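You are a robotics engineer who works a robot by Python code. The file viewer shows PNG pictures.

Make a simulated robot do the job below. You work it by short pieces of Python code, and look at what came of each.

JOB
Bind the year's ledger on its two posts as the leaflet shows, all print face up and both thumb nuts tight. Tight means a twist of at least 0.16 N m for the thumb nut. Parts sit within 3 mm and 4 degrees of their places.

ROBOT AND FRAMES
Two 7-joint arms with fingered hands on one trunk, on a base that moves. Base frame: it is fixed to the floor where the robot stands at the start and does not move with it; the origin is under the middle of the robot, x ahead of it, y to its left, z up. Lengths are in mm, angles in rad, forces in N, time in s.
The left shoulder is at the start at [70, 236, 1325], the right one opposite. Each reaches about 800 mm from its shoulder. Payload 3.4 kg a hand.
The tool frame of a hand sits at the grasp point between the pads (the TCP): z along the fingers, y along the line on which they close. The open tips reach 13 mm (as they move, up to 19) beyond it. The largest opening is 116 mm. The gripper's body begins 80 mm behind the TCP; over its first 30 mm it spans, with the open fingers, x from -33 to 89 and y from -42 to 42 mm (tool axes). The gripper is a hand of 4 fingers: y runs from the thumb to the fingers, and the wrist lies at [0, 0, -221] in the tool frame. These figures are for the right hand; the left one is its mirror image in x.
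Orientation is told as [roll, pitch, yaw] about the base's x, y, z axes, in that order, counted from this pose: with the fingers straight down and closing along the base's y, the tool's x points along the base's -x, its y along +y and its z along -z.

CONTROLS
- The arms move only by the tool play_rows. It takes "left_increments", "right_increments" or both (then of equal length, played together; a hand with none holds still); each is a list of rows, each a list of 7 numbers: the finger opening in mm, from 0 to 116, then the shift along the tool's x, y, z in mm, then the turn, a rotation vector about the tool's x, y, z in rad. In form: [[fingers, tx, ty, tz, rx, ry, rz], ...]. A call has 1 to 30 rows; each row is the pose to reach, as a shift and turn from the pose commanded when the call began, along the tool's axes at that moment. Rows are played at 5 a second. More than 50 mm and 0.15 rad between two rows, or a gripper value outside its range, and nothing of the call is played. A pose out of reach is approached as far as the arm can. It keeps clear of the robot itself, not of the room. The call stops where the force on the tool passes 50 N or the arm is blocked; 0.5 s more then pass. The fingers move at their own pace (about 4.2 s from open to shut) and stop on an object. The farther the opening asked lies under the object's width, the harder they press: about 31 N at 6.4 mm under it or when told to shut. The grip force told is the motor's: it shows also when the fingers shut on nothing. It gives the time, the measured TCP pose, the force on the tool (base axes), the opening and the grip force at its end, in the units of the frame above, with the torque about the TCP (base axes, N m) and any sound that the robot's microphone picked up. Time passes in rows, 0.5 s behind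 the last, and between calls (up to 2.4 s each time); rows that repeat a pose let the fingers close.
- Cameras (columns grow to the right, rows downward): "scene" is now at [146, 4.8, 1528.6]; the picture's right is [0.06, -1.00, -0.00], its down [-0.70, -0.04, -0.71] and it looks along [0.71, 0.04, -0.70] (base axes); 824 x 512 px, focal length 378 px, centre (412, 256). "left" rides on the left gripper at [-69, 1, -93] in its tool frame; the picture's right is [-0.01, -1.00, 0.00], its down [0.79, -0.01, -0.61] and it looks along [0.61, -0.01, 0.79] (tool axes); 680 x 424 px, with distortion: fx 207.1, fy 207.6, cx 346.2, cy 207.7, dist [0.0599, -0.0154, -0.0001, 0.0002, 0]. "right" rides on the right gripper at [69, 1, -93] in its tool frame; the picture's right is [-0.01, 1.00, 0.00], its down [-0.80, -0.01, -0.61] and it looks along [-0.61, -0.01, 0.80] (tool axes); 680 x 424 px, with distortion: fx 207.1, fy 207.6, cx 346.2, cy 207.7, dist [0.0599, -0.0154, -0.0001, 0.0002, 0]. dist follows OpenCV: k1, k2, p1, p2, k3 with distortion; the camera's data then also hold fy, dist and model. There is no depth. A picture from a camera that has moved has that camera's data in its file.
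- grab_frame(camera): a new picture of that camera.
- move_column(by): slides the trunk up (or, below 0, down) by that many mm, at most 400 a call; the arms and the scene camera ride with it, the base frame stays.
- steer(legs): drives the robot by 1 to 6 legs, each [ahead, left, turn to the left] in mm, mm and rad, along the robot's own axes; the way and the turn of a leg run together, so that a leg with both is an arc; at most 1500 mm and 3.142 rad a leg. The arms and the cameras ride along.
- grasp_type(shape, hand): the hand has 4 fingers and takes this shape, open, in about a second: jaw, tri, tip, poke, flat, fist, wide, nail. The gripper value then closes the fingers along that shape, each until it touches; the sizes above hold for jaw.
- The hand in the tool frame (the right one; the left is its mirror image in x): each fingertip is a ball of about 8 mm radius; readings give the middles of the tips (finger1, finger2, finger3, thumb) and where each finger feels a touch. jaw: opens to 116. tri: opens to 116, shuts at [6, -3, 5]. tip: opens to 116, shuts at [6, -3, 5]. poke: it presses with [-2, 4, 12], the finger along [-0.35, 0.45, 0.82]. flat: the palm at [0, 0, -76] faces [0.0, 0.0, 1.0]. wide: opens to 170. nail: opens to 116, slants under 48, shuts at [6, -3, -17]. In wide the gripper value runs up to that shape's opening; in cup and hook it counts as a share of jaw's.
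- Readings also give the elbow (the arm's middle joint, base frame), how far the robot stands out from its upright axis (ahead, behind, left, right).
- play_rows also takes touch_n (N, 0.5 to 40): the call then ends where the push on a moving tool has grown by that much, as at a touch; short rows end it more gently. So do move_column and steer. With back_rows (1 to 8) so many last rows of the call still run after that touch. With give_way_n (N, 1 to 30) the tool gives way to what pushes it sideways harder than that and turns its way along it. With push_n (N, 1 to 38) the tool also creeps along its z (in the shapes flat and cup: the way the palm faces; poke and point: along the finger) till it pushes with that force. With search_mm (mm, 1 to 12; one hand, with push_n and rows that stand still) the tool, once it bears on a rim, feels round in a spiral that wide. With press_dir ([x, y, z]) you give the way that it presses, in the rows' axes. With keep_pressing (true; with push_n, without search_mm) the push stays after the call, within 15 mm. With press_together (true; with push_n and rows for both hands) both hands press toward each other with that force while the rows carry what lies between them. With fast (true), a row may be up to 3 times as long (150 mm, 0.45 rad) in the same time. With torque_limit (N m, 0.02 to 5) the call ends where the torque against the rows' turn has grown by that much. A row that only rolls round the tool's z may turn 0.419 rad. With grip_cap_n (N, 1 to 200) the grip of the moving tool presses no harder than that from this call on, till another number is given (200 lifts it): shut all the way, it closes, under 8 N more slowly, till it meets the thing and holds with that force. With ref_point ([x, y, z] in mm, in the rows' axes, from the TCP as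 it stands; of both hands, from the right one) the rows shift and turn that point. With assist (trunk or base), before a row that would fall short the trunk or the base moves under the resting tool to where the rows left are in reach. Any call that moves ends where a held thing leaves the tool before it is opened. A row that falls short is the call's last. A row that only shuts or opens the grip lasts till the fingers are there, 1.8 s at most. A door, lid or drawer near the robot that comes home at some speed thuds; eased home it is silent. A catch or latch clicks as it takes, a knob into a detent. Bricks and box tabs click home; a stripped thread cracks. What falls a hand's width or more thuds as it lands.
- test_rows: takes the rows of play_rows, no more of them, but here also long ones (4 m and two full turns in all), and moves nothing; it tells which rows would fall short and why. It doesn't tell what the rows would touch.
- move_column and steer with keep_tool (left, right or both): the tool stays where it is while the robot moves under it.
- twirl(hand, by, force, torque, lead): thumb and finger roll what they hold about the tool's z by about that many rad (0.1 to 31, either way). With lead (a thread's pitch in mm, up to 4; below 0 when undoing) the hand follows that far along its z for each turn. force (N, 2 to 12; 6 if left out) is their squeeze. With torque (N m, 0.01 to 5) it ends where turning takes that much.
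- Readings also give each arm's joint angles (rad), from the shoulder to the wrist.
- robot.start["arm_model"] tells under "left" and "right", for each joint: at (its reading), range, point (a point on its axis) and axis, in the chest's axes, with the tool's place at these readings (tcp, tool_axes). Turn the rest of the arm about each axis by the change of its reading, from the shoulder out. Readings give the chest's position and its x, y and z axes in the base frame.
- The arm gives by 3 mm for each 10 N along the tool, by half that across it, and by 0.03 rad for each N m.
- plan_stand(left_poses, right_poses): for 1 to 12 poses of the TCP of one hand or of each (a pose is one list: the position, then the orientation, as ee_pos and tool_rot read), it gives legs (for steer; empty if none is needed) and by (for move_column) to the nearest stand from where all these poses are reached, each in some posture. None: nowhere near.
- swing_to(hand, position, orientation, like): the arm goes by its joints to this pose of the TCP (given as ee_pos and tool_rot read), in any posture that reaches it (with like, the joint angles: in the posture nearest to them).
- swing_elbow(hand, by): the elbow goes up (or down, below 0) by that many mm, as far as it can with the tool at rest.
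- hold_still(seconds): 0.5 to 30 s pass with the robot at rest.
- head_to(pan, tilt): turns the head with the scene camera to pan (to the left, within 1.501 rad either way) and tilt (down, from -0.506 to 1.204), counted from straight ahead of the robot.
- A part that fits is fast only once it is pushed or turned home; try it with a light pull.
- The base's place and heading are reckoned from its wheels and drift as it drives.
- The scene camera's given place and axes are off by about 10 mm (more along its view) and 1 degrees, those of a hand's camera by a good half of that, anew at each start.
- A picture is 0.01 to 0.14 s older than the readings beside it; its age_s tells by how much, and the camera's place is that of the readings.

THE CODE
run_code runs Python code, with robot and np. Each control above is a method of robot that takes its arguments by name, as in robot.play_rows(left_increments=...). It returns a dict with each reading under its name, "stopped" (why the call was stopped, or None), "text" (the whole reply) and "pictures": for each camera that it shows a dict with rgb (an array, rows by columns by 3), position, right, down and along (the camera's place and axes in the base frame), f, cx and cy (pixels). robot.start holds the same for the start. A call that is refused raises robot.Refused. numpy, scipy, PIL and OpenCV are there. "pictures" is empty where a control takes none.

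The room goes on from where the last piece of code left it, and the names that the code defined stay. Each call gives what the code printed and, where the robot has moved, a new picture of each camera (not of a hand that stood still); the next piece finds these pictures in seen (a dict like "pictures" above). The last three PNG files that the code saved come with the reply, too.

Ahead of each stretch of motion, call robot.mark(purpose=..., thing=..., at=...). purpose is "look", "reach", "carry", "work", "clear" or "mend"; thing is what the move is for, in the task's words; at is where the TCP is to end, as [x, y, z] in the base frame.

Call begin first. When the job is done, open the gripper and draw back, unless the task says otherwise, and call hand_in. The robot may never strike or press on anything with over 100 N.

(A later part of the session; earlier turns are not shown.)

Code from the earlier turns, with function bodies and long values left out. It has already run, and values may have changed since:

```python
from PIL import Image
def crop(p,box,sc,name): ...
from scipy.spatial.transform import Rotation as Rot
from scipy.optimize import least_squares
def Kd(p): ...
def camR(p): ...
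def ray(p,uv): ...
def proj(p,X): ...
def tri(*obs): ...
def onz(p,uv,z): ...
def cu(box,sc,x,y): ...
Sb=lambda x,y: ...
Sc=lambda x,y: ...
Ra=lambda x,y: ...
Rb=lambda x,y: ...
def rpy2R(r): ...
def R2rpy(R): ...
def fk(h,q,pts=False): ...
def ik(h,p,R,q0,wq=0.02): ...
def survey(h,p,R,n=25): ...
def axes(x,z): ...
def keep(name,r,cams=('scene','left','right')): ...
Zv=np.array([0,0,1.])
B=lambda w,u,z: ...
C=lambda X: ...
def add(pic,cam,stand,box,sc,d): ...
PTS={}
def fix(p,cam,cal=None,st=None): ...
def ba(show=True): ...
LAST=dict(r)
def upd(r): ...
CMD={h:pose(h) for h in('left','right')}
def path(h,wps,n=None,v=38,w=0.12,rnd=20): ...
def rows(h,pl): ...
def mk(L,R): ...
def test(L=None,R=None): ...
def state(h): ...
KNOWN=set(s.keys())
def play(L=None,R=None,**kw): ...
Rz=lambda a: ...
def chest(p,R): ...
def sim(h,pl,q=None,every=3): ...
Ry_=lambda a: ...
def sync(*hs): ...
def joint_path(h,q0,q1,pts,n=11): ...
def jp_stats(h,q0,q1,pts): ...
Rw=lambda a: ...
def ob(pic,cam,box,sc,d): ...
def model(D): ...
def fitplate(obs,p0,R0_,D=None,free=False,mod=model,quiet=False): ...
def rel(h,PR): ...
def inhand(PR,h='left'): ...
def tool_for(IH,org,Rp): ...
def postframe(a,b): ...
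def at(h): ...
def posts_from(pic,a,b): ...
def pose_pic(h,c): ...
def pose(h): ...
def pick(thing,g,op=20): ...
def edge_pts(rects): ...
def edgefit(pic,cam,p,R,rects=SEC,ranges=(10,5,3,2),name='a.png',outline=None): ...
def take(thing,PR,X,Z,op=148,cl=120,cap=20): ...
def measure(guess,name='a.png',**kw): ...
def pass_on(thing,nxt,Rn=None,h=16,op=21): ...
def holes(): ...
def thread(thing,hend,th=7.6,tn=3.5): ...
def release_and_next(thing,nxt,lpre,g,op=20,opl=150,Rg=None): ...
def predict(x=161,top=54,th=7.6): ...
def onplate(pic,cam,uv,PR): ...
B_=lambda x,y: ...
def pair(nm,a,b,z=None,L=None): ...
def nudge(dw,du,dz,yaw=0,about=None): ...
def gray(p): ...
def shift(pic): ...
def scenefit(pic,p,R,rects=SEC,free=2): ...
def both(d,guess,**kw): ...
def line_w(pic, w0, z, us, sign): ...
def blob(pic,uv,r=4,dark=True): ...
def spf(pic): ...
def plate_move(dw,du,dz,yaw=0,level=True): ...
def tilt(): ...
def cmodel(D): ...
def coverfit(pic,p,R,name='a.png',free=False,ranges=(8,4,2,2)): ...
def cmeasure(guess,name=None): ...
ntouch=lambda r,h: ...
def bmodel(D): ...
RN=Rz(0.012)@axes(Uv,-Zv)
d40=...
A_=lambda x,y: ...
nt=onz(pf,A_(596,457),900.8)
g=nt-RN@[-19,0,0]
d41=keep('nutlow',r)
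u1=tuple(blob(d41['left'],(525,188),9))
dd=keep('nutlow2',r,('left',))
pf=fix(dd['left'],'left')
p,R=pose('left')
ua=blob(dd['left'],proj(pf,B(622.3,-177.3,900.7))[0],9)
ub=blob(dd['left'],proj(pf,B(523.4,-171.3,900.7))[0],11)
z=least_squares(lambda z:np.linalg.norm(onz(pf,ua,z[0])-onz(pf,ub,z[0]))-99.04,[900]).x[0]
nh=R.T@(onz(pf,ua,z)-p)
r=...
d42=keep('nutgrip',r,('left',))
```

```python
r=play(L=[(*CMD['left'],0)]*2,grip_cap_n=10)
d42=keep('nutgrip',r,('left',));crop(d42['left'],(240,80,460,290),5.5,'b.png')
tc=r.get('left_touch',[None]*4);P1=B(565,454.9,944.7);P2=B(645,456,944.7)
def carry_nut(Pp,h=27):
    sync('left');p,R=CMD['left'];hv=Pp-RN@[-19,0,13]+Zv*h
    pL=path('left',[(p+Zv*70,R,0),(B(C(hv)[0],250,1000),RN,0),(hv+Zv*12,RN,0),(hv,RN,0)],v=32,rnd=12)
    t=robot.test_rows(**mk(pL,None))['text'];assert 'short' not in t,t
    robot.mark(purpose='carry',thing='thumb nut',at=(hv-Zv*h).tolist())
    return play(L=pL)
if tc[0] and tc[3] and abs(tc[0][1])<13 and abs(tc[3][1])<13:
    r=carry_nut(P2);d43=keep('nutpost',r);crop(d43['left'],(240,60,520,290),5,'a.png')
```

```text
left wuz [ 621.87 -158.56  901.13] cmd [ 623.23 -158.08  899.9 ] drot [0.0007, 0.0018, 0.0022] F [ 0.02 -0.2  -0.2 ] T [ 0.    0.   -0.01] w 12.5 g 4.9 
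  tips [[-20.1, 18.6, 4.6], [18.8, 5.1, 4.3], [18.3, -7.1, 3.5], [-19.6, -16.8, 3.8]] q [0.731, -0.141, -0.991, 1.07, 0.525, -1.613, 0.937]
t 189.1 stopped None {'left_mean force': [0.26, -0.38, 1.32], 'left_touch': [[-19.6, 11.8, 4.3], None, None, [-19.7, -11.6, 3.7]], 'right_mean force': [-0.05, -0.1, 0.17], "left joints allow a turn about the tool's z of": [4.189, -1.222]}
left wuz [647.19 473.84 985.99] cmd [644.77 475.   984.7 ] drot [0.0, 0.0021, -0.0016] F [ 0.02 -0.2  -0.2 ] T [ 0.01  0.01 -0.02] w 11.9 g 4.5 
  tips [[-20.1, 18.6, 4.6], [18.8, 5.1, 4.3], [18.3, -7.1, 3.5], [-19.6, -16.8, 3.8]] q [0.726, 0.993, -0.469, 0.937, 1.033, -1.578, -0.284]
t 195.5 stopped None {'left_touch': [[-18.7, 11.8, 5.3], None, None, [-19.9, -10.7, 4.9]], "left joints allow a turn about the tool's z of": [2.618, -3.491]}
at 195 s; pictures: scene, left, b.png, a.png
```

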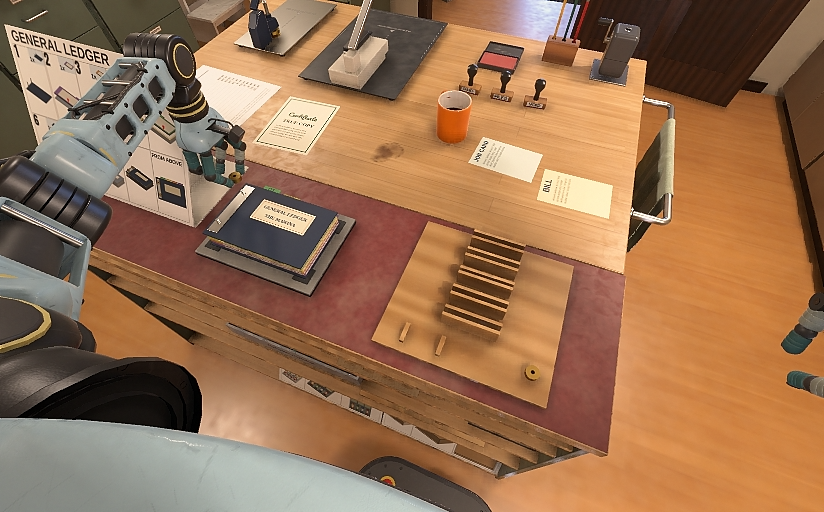

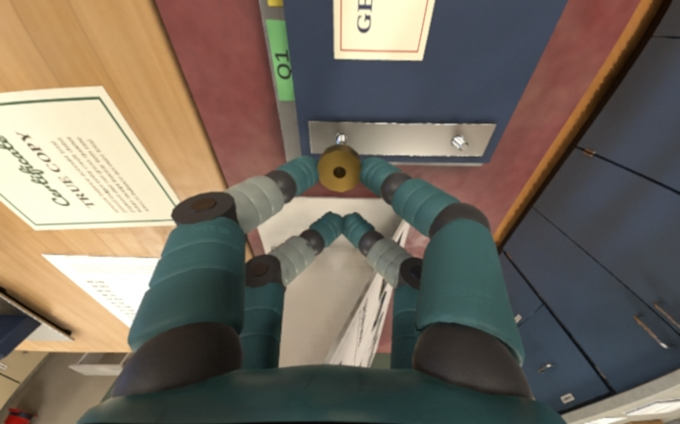

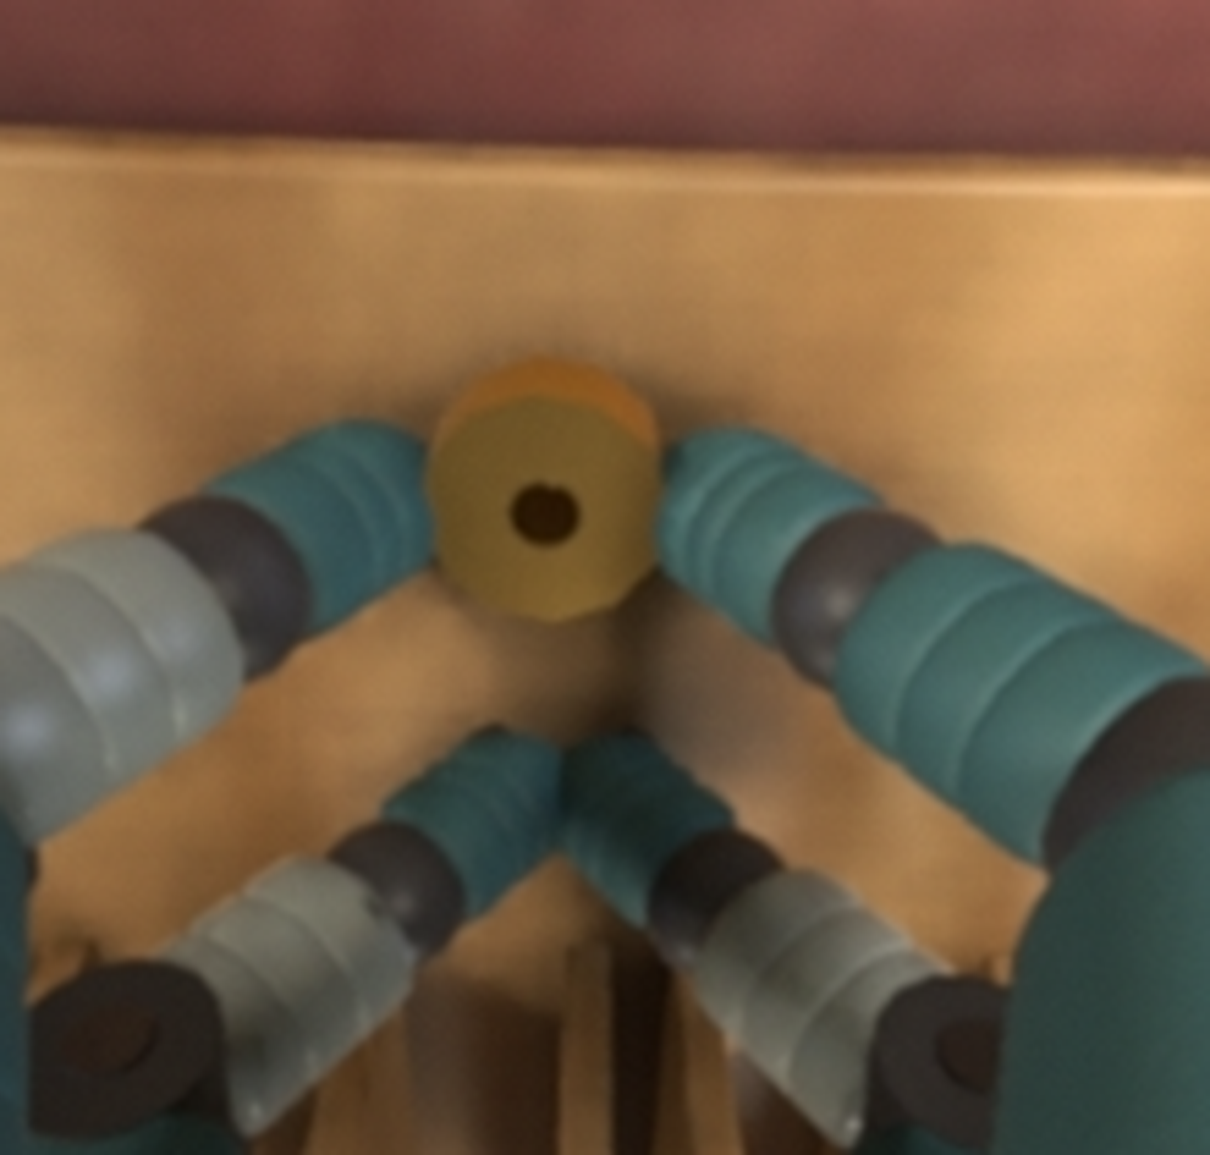

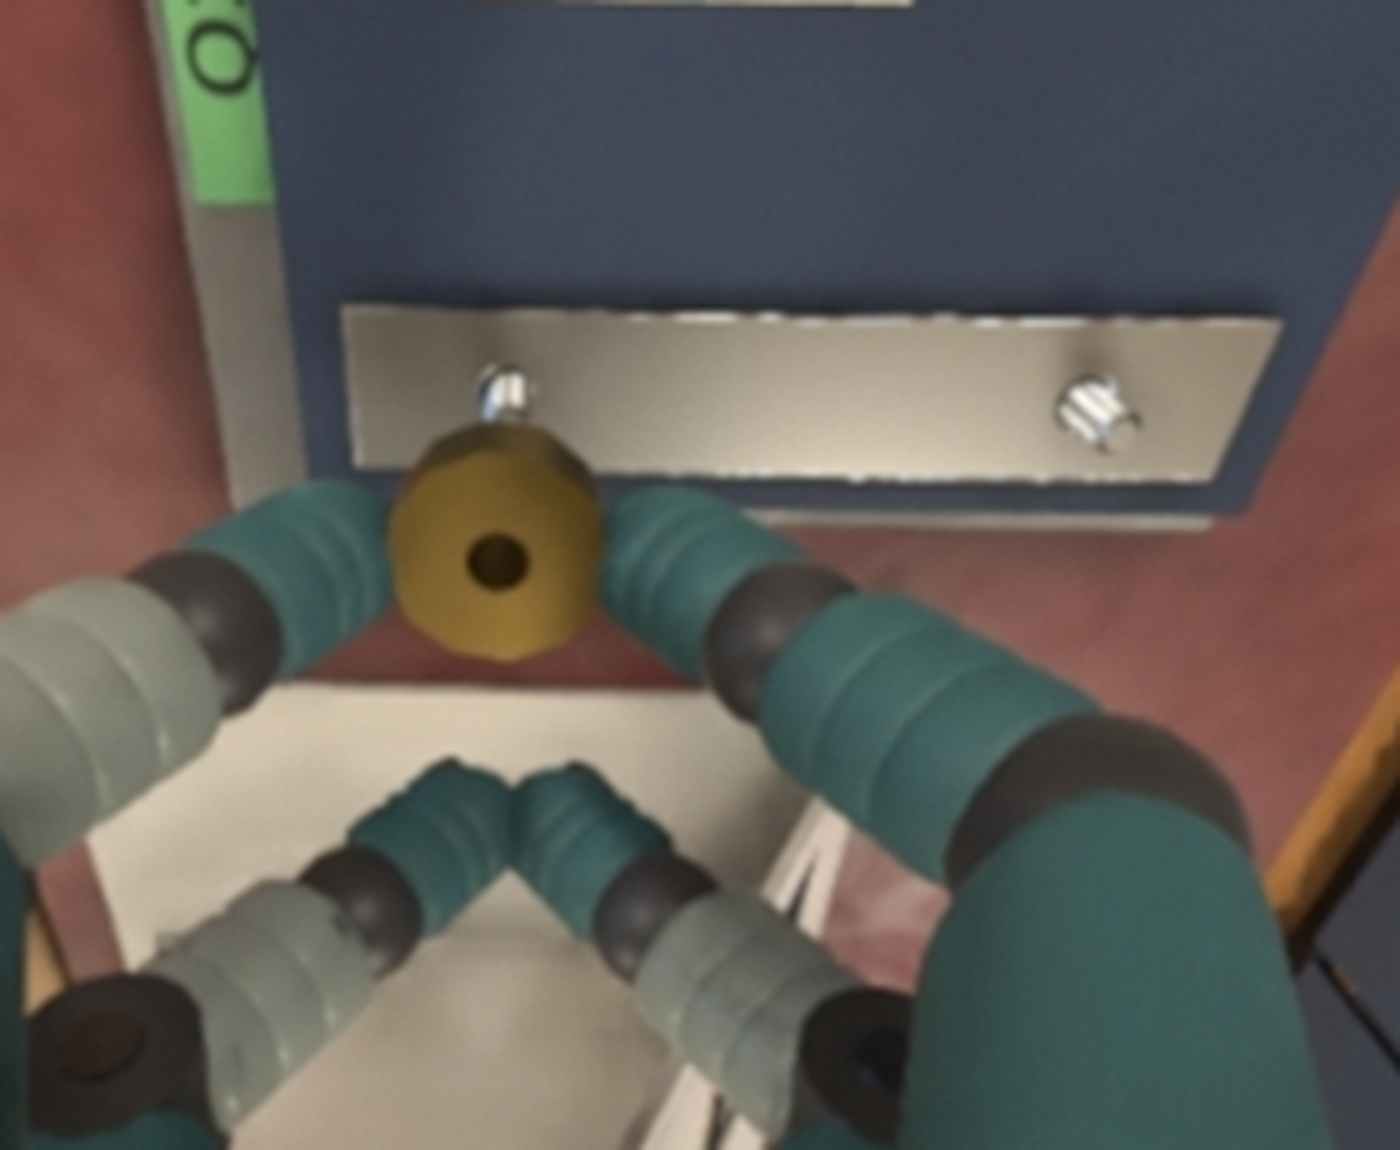

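```python
import inspect
pic=d43['left'];pf=fix(pic,'left');box=(240,60,520,260);sc=5
crop(pic,box,sc,'a.png')
o=ob(pic,'left',box,sc,{'c':(341,306),'d':(355,467),'a':(1285,320),'b':(1211,481),'h2':(507,392),'h1':(1089,403)})
for k,v in {'c':(341,306),'d':(355,467),'a':(1285,320),'b':(1211,481),'p2':(507,392),'p1':(1089,403)}.items():
    print(k,C(onz(pf,cu(box,sc,*v),936.2)))
print('tip1',C(onz(pf,cu(box,sc,1118,433),944.7)))
p,R=pose_pic('left',pic)
for dz in(0.5,1.2,2,3): print(dz,C(onz(pf,cu(box,sc,498,562),p[2]-dz)),R.T@(onz(pf,cu(box,sc,498,562),p[2]-dz)-p))
Image.fromarray(d43['scene']['rgb']).save('b.png') if 'scene' in d43 else None
```

```text
c [668.99 443.55 936.2 ]
d [668.91 465.28 936.2 ]
a [547.1  442.85 936.2 ]
b [546.93 464.55 936.2 ]
p2 [647.24 453.9  936.2 ]
p1 [567.88 453.75 936.2 ]
tip1 [567.37 454.67 944.7 ]
0.5 [647.12 453.82 985.49] [-20.02  -0.27   0.5 ]
1.2 [647.14 454.19 984.79] [-19.65  -0.25   1.2 ]
2 [647.15 454.61 983.99] [-19.23  -0.23   2.  ]
3 [647.18 455.13 982.99] [-18.7  -0.2   3. ]
at 195 s; pictures: a.png, b.png
```

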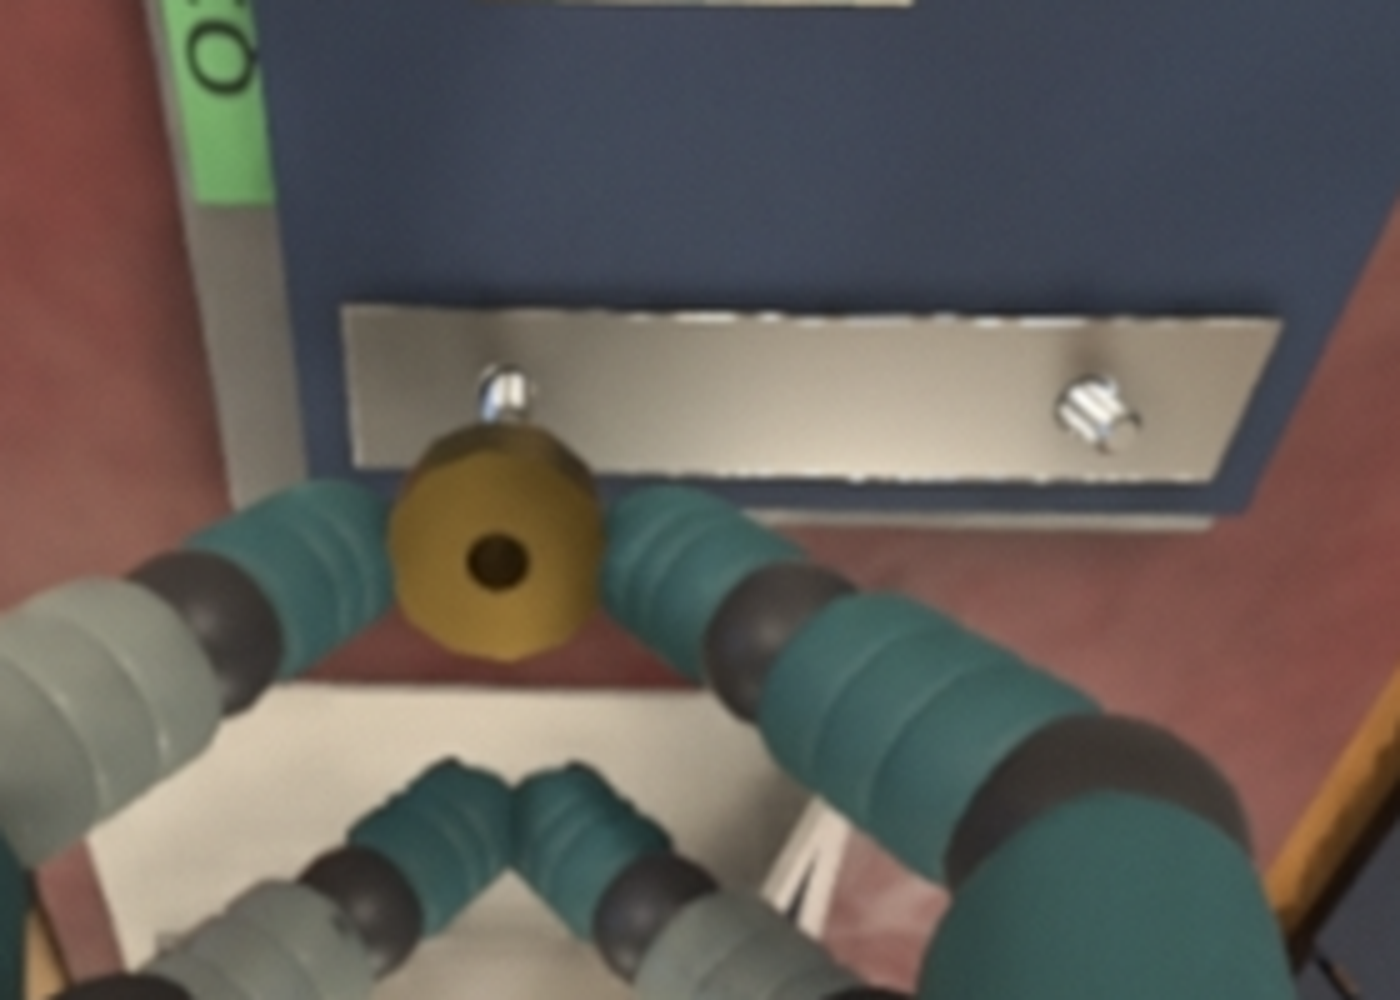

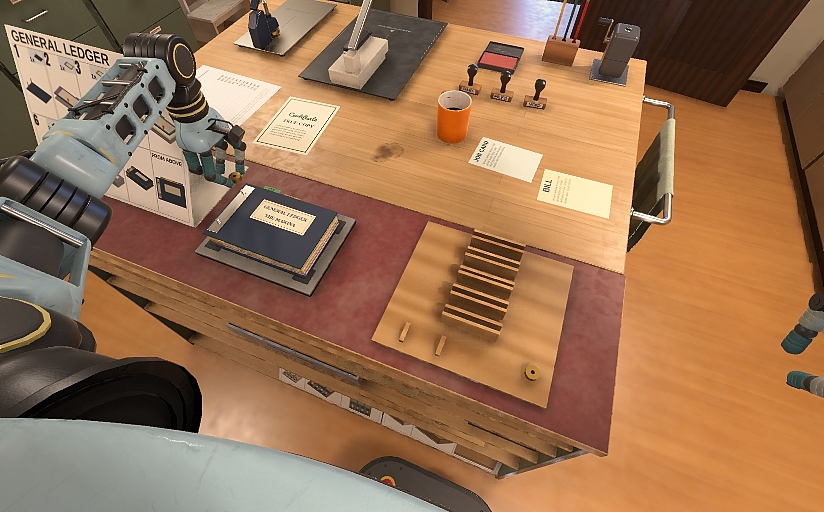

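```python
robot.mark(purpose='carry',thing='thumb nut',at=nudge(0.2,0.4,-29)[0].tolist())
r=play(L=path('left',[nudge(0.2,0.4,-25.5)],n=6))
d44=keep('nut2_low',r,('left','scene'))
crop(d44['left'],(240,60,520,260),5,'a.png')
crop(d44['scene'],(190,140,290,240),9,'b.png')
```

```text
left wuz [645.6  475.81 961.33] cmd [644.97 475.4  959.2 ] drot [0.0014, -0.0047, 0.0009] F [-0.76 -0.39 -0.8 ] T [-0.01 -0.01 -0.03] w 11.9 g 4.2 
  tips [[-20.1, 18.6, 4.6], [18.8, 5.1, 4.3], [18.3, -7.1, 3.5], [-19.6, -16.8, 3.8]] q [0.702, 0.967, -0.473, 0.892, 1.025, -1.515, -0.302]
t 197.2 stopped None {'left_touch': [[-18.8, 12.0, 4.9], None, None, [-20.2, -10.7, 5.6]], "left joints allow a turn about the tool's z of": [2.618, -3.491]}
at 197 s; pictures: scene, left, a.png, b.png
```

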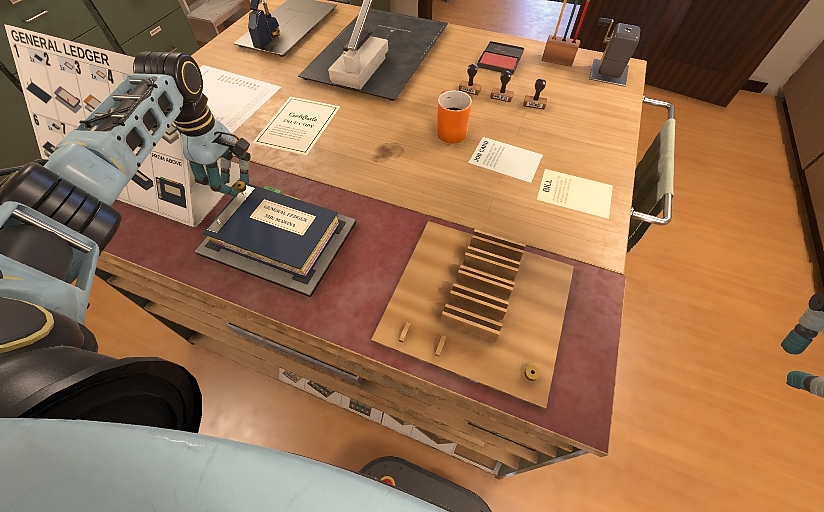

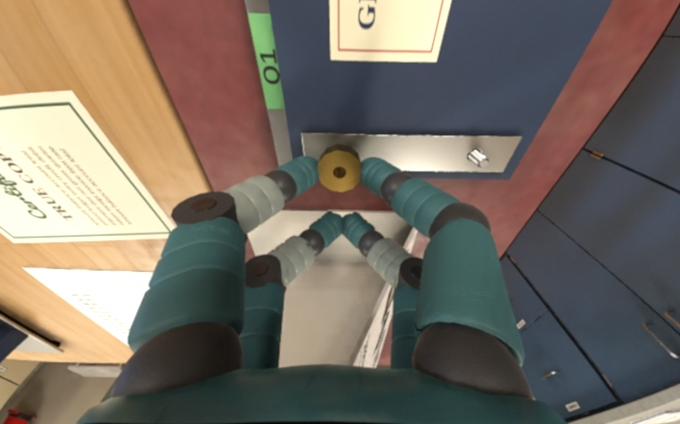

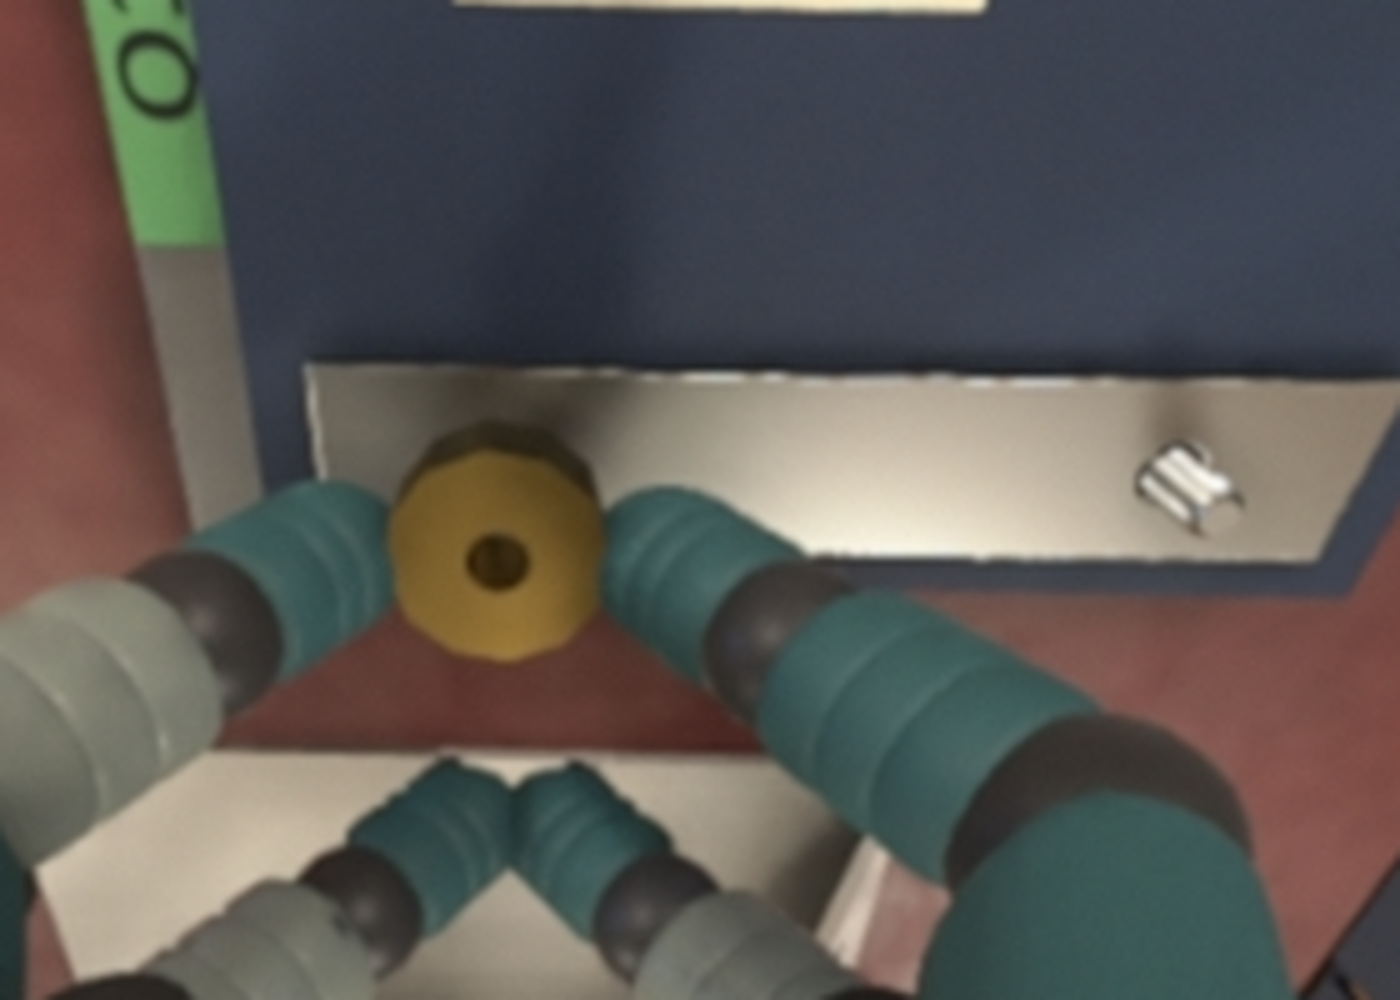

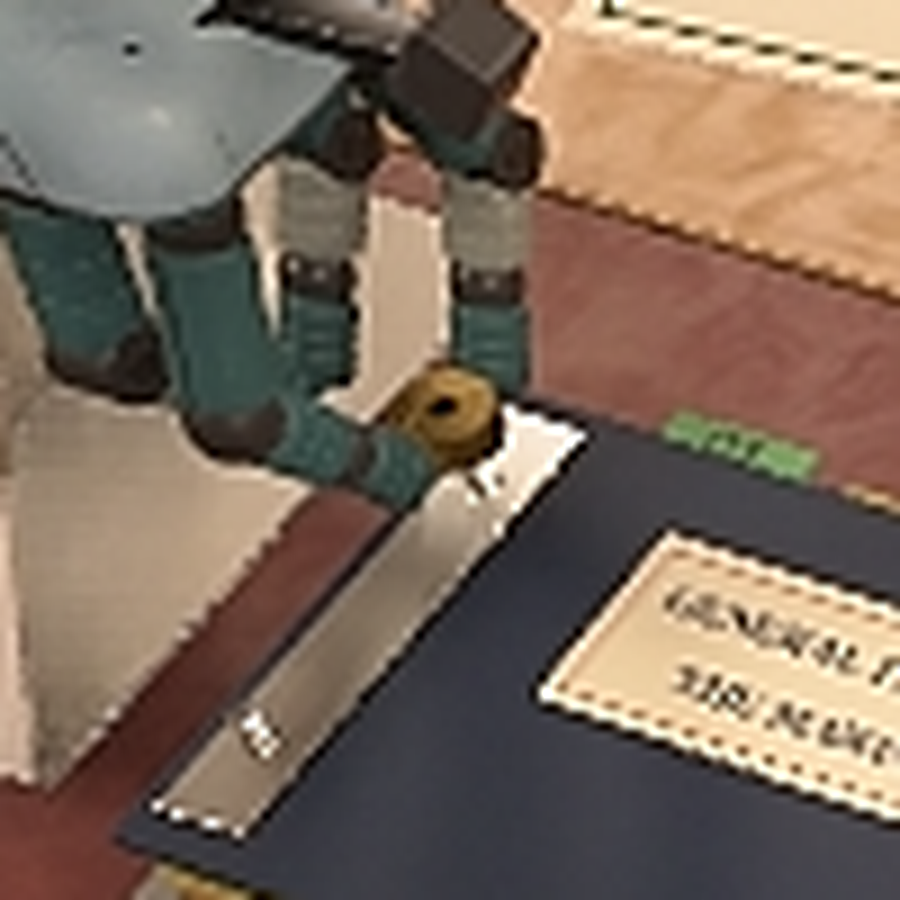

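```python
box=(240,60,520,260);sc=5
for d,pts in((d43,{'c':(341,306),'a':(1285,320),'b':(1211,481),'p2':(507,392),'p1':(1089,403),'t1':(1118,433)}),(d44,{'c':(305,362),'a':(1408,380),'b':(1318,563),'p1':(1176,478),'t1':(1218,516)})):
    pic=d['left'];pf=fix(pic,'left');p,R=pose_pic('left',pic)
    z=least_squares(lambda z:np.linalg.norm(onz(pf,cu(box,sc,*pts['a']),z[0])-onz(pf,cu(box,sc,*pts['c']),z[0]))-123.4,[930]).x[0]
    N=p+R@[-19.3,-0.2,13.2]
    print('bar z',z,'nut bottom',C(N))
    for k,v in pts.items():
        print(k,np.round(C(onz(pf,cu(box,sc,*v),z+(8.5 if k=='t1' else 0))-N),2))
crop(d44['left'],(440,120,540,190),12,'a.png')
```

```text
bar z 934.4346653275869 nut bottom [647.16 454.54 972.79]
c [ 22.13 -10.51 -38.36]
a [-101.27  -11.21  -38.36]
b [-101.45   10.76  -38.36]
p2 [  0.11  -0.03 -38.36]
p1 [-80.24  -0.18 -38.36]
t1 [-80.82   0.79 -29.86]
bar z 933.6603912526534 nut bottom [645.71 456.53 948.09]
c [ 22.85 -10.73 -14.43]
a [-100.55  -11.78  -14.43]
b [-102.03   10.75  -14.43]
p1 [-80.31   0.04 -14.43]
t1 [-81.29   0.89  -5.93]
at 197 s; pictures: a.png
```

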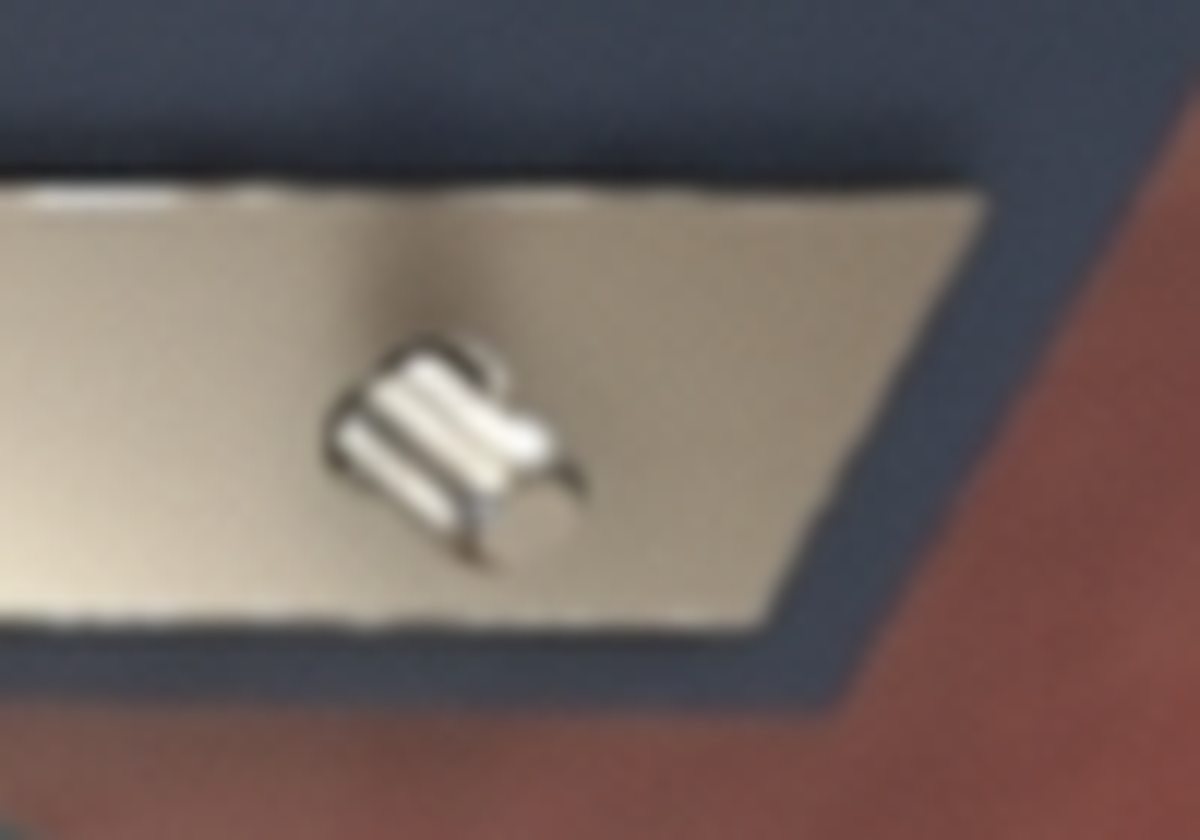

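```python
rows=[nudge(0.4,0,-1.5),nudge(0.4,0,-3)]+[nudge(0.4,0,-3-0.8*k) for k in range(1,8)]
robot.mark(purpose='carry',thing='thumb nut',at=rows[-1][0].tolist())
r=play(L=rows,touch_n=2.0)
print(r['text'][-600:])
d45=keep('nut2_on',r,('left','scene'))
crop(d45['left'],(260,80,540,240),5,'a.png')
crop(d45['scene'],(190,140,290,240),9,'b.png')
```

```text
Traceback (most recent call last):
  File "code102", line 3, in <module>
    r=play(L=rows,touch_n=2.0)
  File "code10", line 36, in play
    r=upd(robot.play_rows(**mk(L,R),**kw))
                            ~~^^^^^
  File "code10", line 28, in mk
    if pl: kw[h+'_increments']=rows(h,list(pl)+[pl[-1]]*(n-len(pl)))
                               ~~~~^^^^^^^^^^^^^^^^^^^^^^^^^^^^^^^^^
TypeError: 'list' object is not callable
at 197 s; pictures: none, as the robot has not moved
```

```python
def rows(h,pl):
    p0,R0_=CMD[h]
    return [[float(g),*map(float,R0_.T@(p-p0)),*map(float,Rot.from_matrix(R0_.T@R).as_rotvec())] for p,R,g in pl]
pL=[nudge(0.4,0,-1.5),nudge(0.4,0,-3)]+[nudge(0.4,0,-3-0.8*k) for k in range(1,8)]
robot.mark(purpose='carry',thing='thumb nut',at=pL[-1][0].tolist())
r=play(L=pL,touch_n=2.0)
print(r['text'][-600:])
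d45=keep('nut2_on',r,('left','scene'))
crop(d45['left'],(260,80,540,240),5,'a.png')
crop(d45['scene'],(190,140,290,240),9,'b.png')
```

```text
left wuz [645.62 476.21 953.33] cmd [645.37 475.4  950.6 ] drot [0.0014, -0.0051, 0.0004] F [-1.95  0.27 -0.9 ] T [-0.01  0.02 -0.04] w 11.8 g 4.7 
  tips [[-18.6, 17.0, 5.6], [18.8, 5.1, 4.3], [18.3, -7.1, 3.5], [-18.7, -17.5, 4.9]] q [0.709, 0.946, -0.48, 0.855, 1.014, -1.494, -0.318]
t 199.7 stopped None {'left_touch': [[-17.9, 11.3, 5.2], None, None, [-20.0, -10.5, 5.3]], "left joints allow a turn about the tool's z of": [2.618, -3.491]}
ght_grip_force: 0.1
right_shape: jaw
right_fingertips: [[19.7, 16.0, 3.5], [-19.6, 17.5, 4.3], [-18.9, -16.8, 4.5], [18.7, -16.7, 4.2]]
right_joint angles: [2.026, 1.342, -1.88, 2.241, -1.408, 1.613, 0.874]
right_elbow: [238.8, -625.1, 1355.5]
left joints allow a turn about the tool's z of: [2.618, -3.491]
trunk travel left (down, up): [-832.0, 108.0]
robot x, y, heading: [149.6, -115.9, -0.127]
stands out: [537.0, 263.0, 619.0, 563.0]
chest position: [153.2, -114.2, 1324.4]
chest axes: [[0.9923, -0.1241, -0.0019], [0.1241, 0.9923, -0.0007], [0.002, 0.0004, 1.0]]
head pan, tilt: [0.379, 0.981]
at 200 s; pictures: scene, left, a.png, b.png
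```

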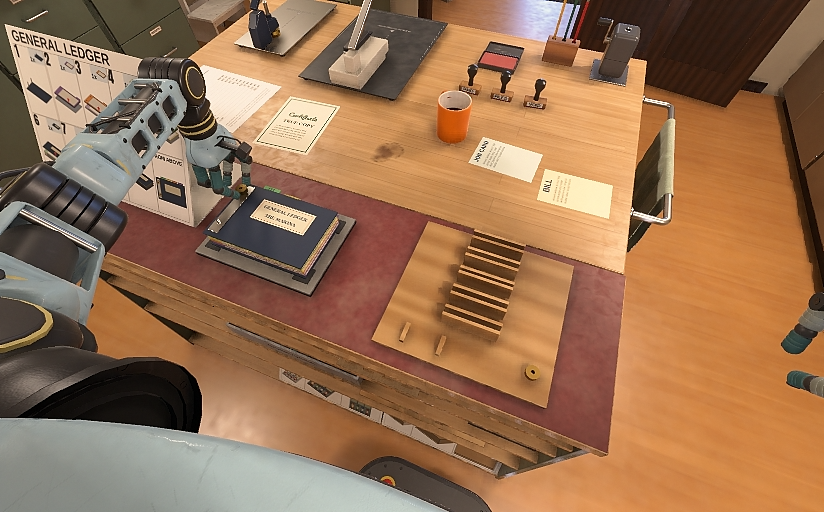

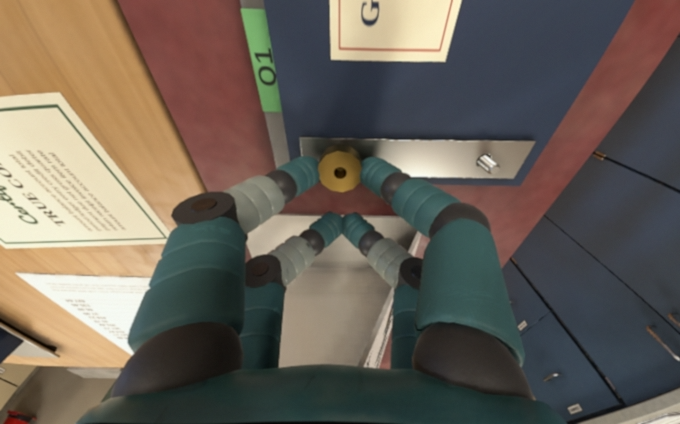

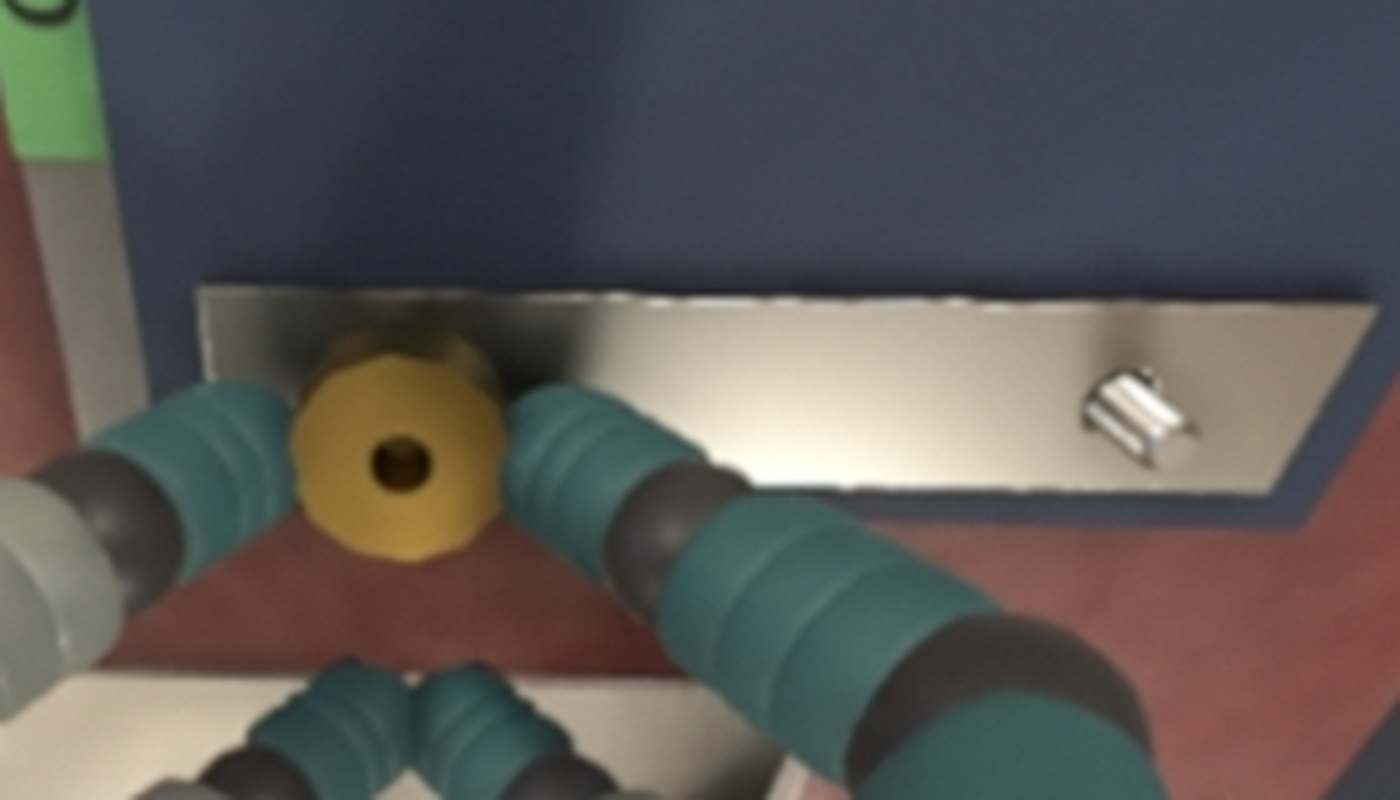

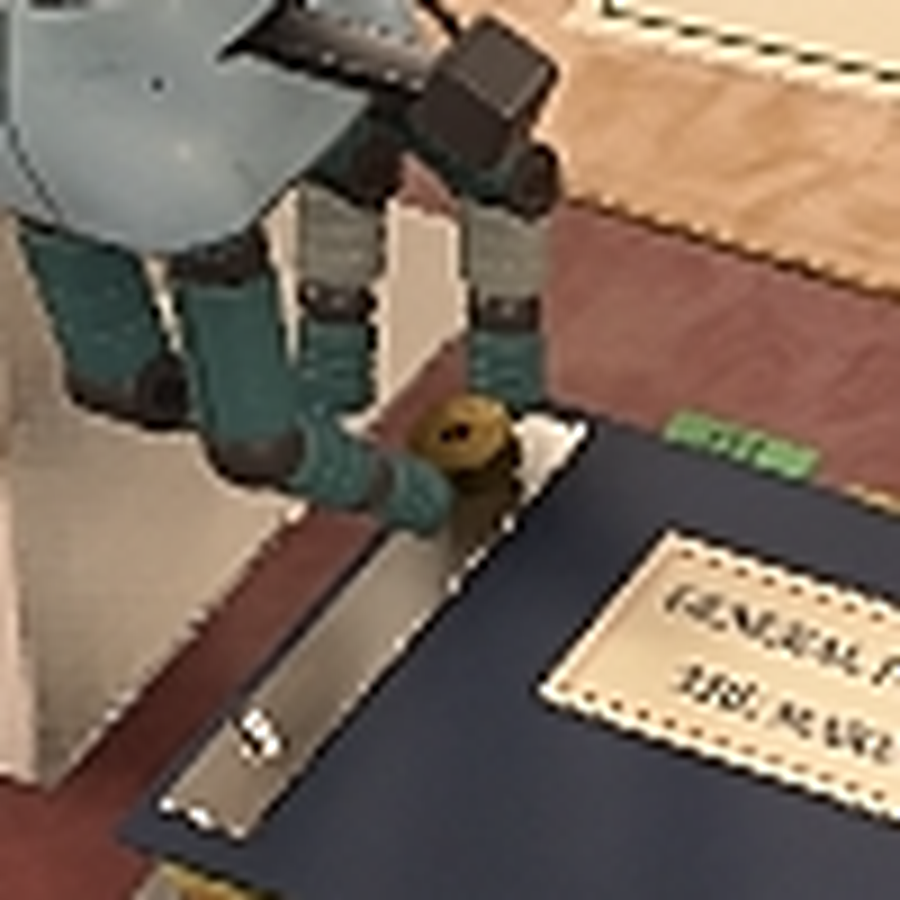

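```python
pL=[nudge(-0.2,0.1,-0.6*k) for k in range(1,8)]
robot.mark(purpose='carry',thing='thumb nut',at=pL[-1][0].tolist())
r=play(L=pL,touch_n=2.0)
d46=keep('nut2_on2',r,('left','scene'))
crop(d46['left'],(260,80,540,240),5,'a.png')
crop(d46['scene'],(190,140,290,240),9,'b.png')
```

```text
left wuz [645.09 475.51 951.53] cmd [645.09 475.51 951.53] drot [0.0, 0.0, 0.0] F [0.16 0.32 0.9 ] T [-0.    0.01 -0.02] w 12.8 g 7.1 
  tips [[-18.6, 17.0, 5.6], [18.8, 5.1, 4.3], [18.3, -7.1, 3.5], [-19.1, -16.7, 3.8]] q [0.705, 0.946, -0.476, 0.853, 1.014, -1.492, -0.319]
t 201.2 stopped stopped in row 5 (left hand): the force on the tool changed by as much as was asked; the commanded pose now lies on the row's line, as far along as the tool got {'left_touch': [[-18.6, 12.3, 3.6], None, None, [-19.5, -10.5, 4.5]], "left joints allow a turn about the tool's z of": [2.618, -3.491], 'stopped in row 5 (left hand)': "the force on the tool changed by as much as was asked; the commanded pose now lies on the row's line, as far along as the tool got"}
at 201 s; pictures: scene, a.png, b.png
```

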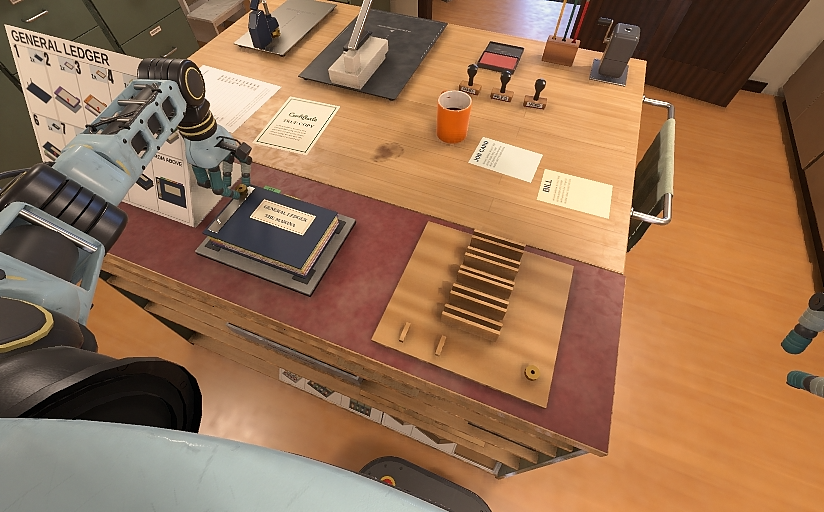

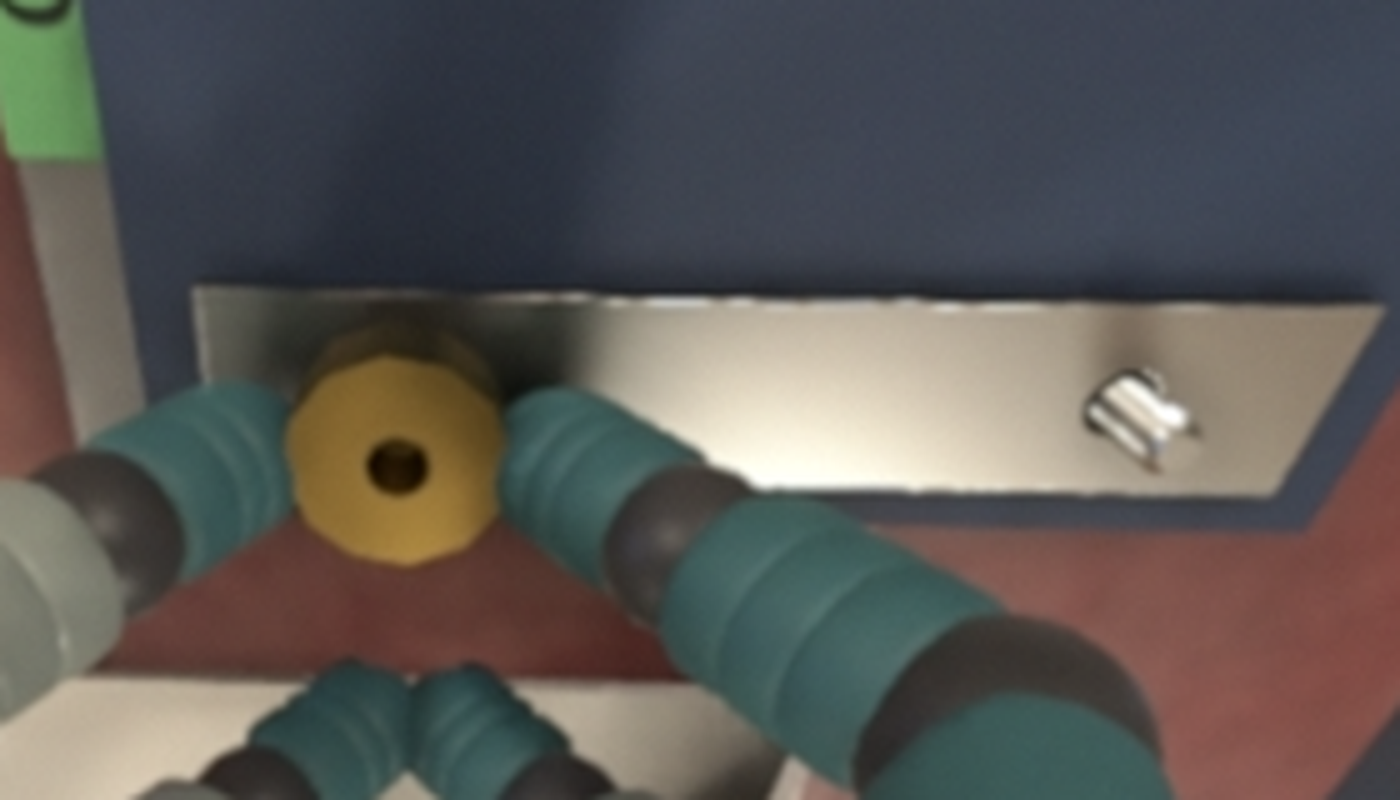

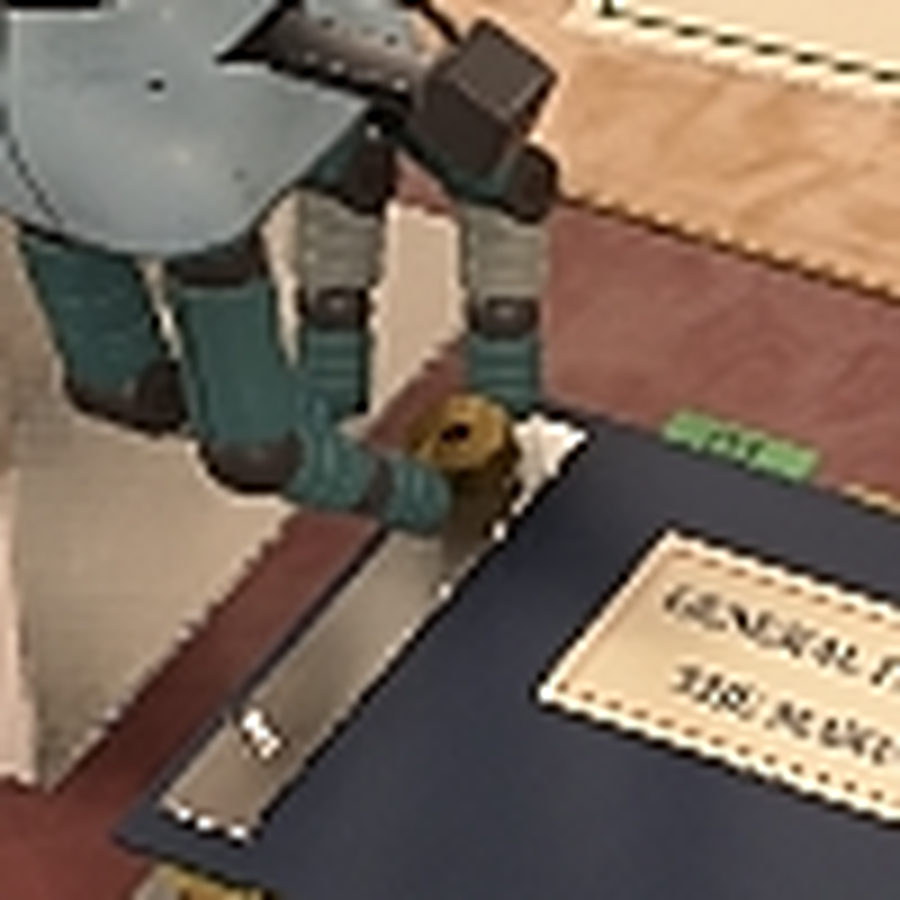

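```python
robot.mark(purpose='work',thing='thumb nut',at=(pose('left')[0]-Zv*1).tolist())
r=upd(robot.twirl(hand='left',by=3.14,force=6,lead=1.0))
print(r['text'][:900]);print({k:v for k,v in r.items() if k not in KNOWN})
sync('left');state('left')
d47=keep('nut2_tw1',r,('left','scene'))
crop(d47['left'],(260,80,540,240),5,'a.png')
crop(d47['scene'],(190,140,290,240),9,'b.png')
```

```text
time: 245.0
left_ee_pos: [701.8, 384.3, 951.9]
left_tool_rot: [0.018, 0.008, -2.004]
left_ft_force: [0.8, 0.5, 0.1]
left_mean force: [-3.18, -4.64, 1.34]
left_wrist_torque: [0.01, -0.03, 0.03]
left_width: 38.9
left_grip_force: 0.2
left_shape: tip
left_fingertips: [[-18.9, 27.7, 5.1], [19.2, 27.4, 5.3], [19.2, -27.9, 5.1], [-19.3, -27.7, 5.5]]
left_joint angles: [0.641, 0.866, -0.271, 0.894, 0.85, -1.546, -0.66]
left_elbow: [404.5, 296.3, 1195.8]
right_ee_pos: [482.2, -437.5, 1152.8]
right_tool_rot: [0.001, 0.0, 1.459]
right_ft_force: [-0.3, 0.1, -0.1]
right_mean force: [0.27, 0.18, -0.03]
right_wrist_torque: [-0.01, -0.03, -0.02]
right_width: 20.3
right_grip_force: 0.1
right_shape: jaw
right_fingertips: [[19.7, 16.0, 3.5], [-19.6, 17.5, 4.3], [-18.9, -16.8, 4.5], [18.7, -16.7, 4.2]]
right_joint angles: [2.026, 1.344, -1.881, 2.243, -1.412, 1.611, 0.876]
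right_elbow: [241.2, -627.3, 1356.
{'left_mean force': [-3.18, -4.64, 1.34], 'right_mean force': [0.27, 0.18, -0.03], 'fingers rolled': 3.142, 'strokes': 6}
left wuz [651.88 466.47 952.04] cmd [651.88 466.47 952.04] drot [0.0, 0.0, 0.0] F [0.73 0.59 0.1 ] T [ 0.01 -0.03  0.03] w 38.9 g 0.2 
  tips [[-18.9, 27.7, 5.1], [19.2, 27.4, 5.3], [19.2, -27.9, 5.1], [-19.3, -27.7, 5.5]] q [0.641, 0.866, -0.271, 0.894, 0.85, -1.546, -0.66]
at 245 s; pictures: scene, left, a.png, b.png
```

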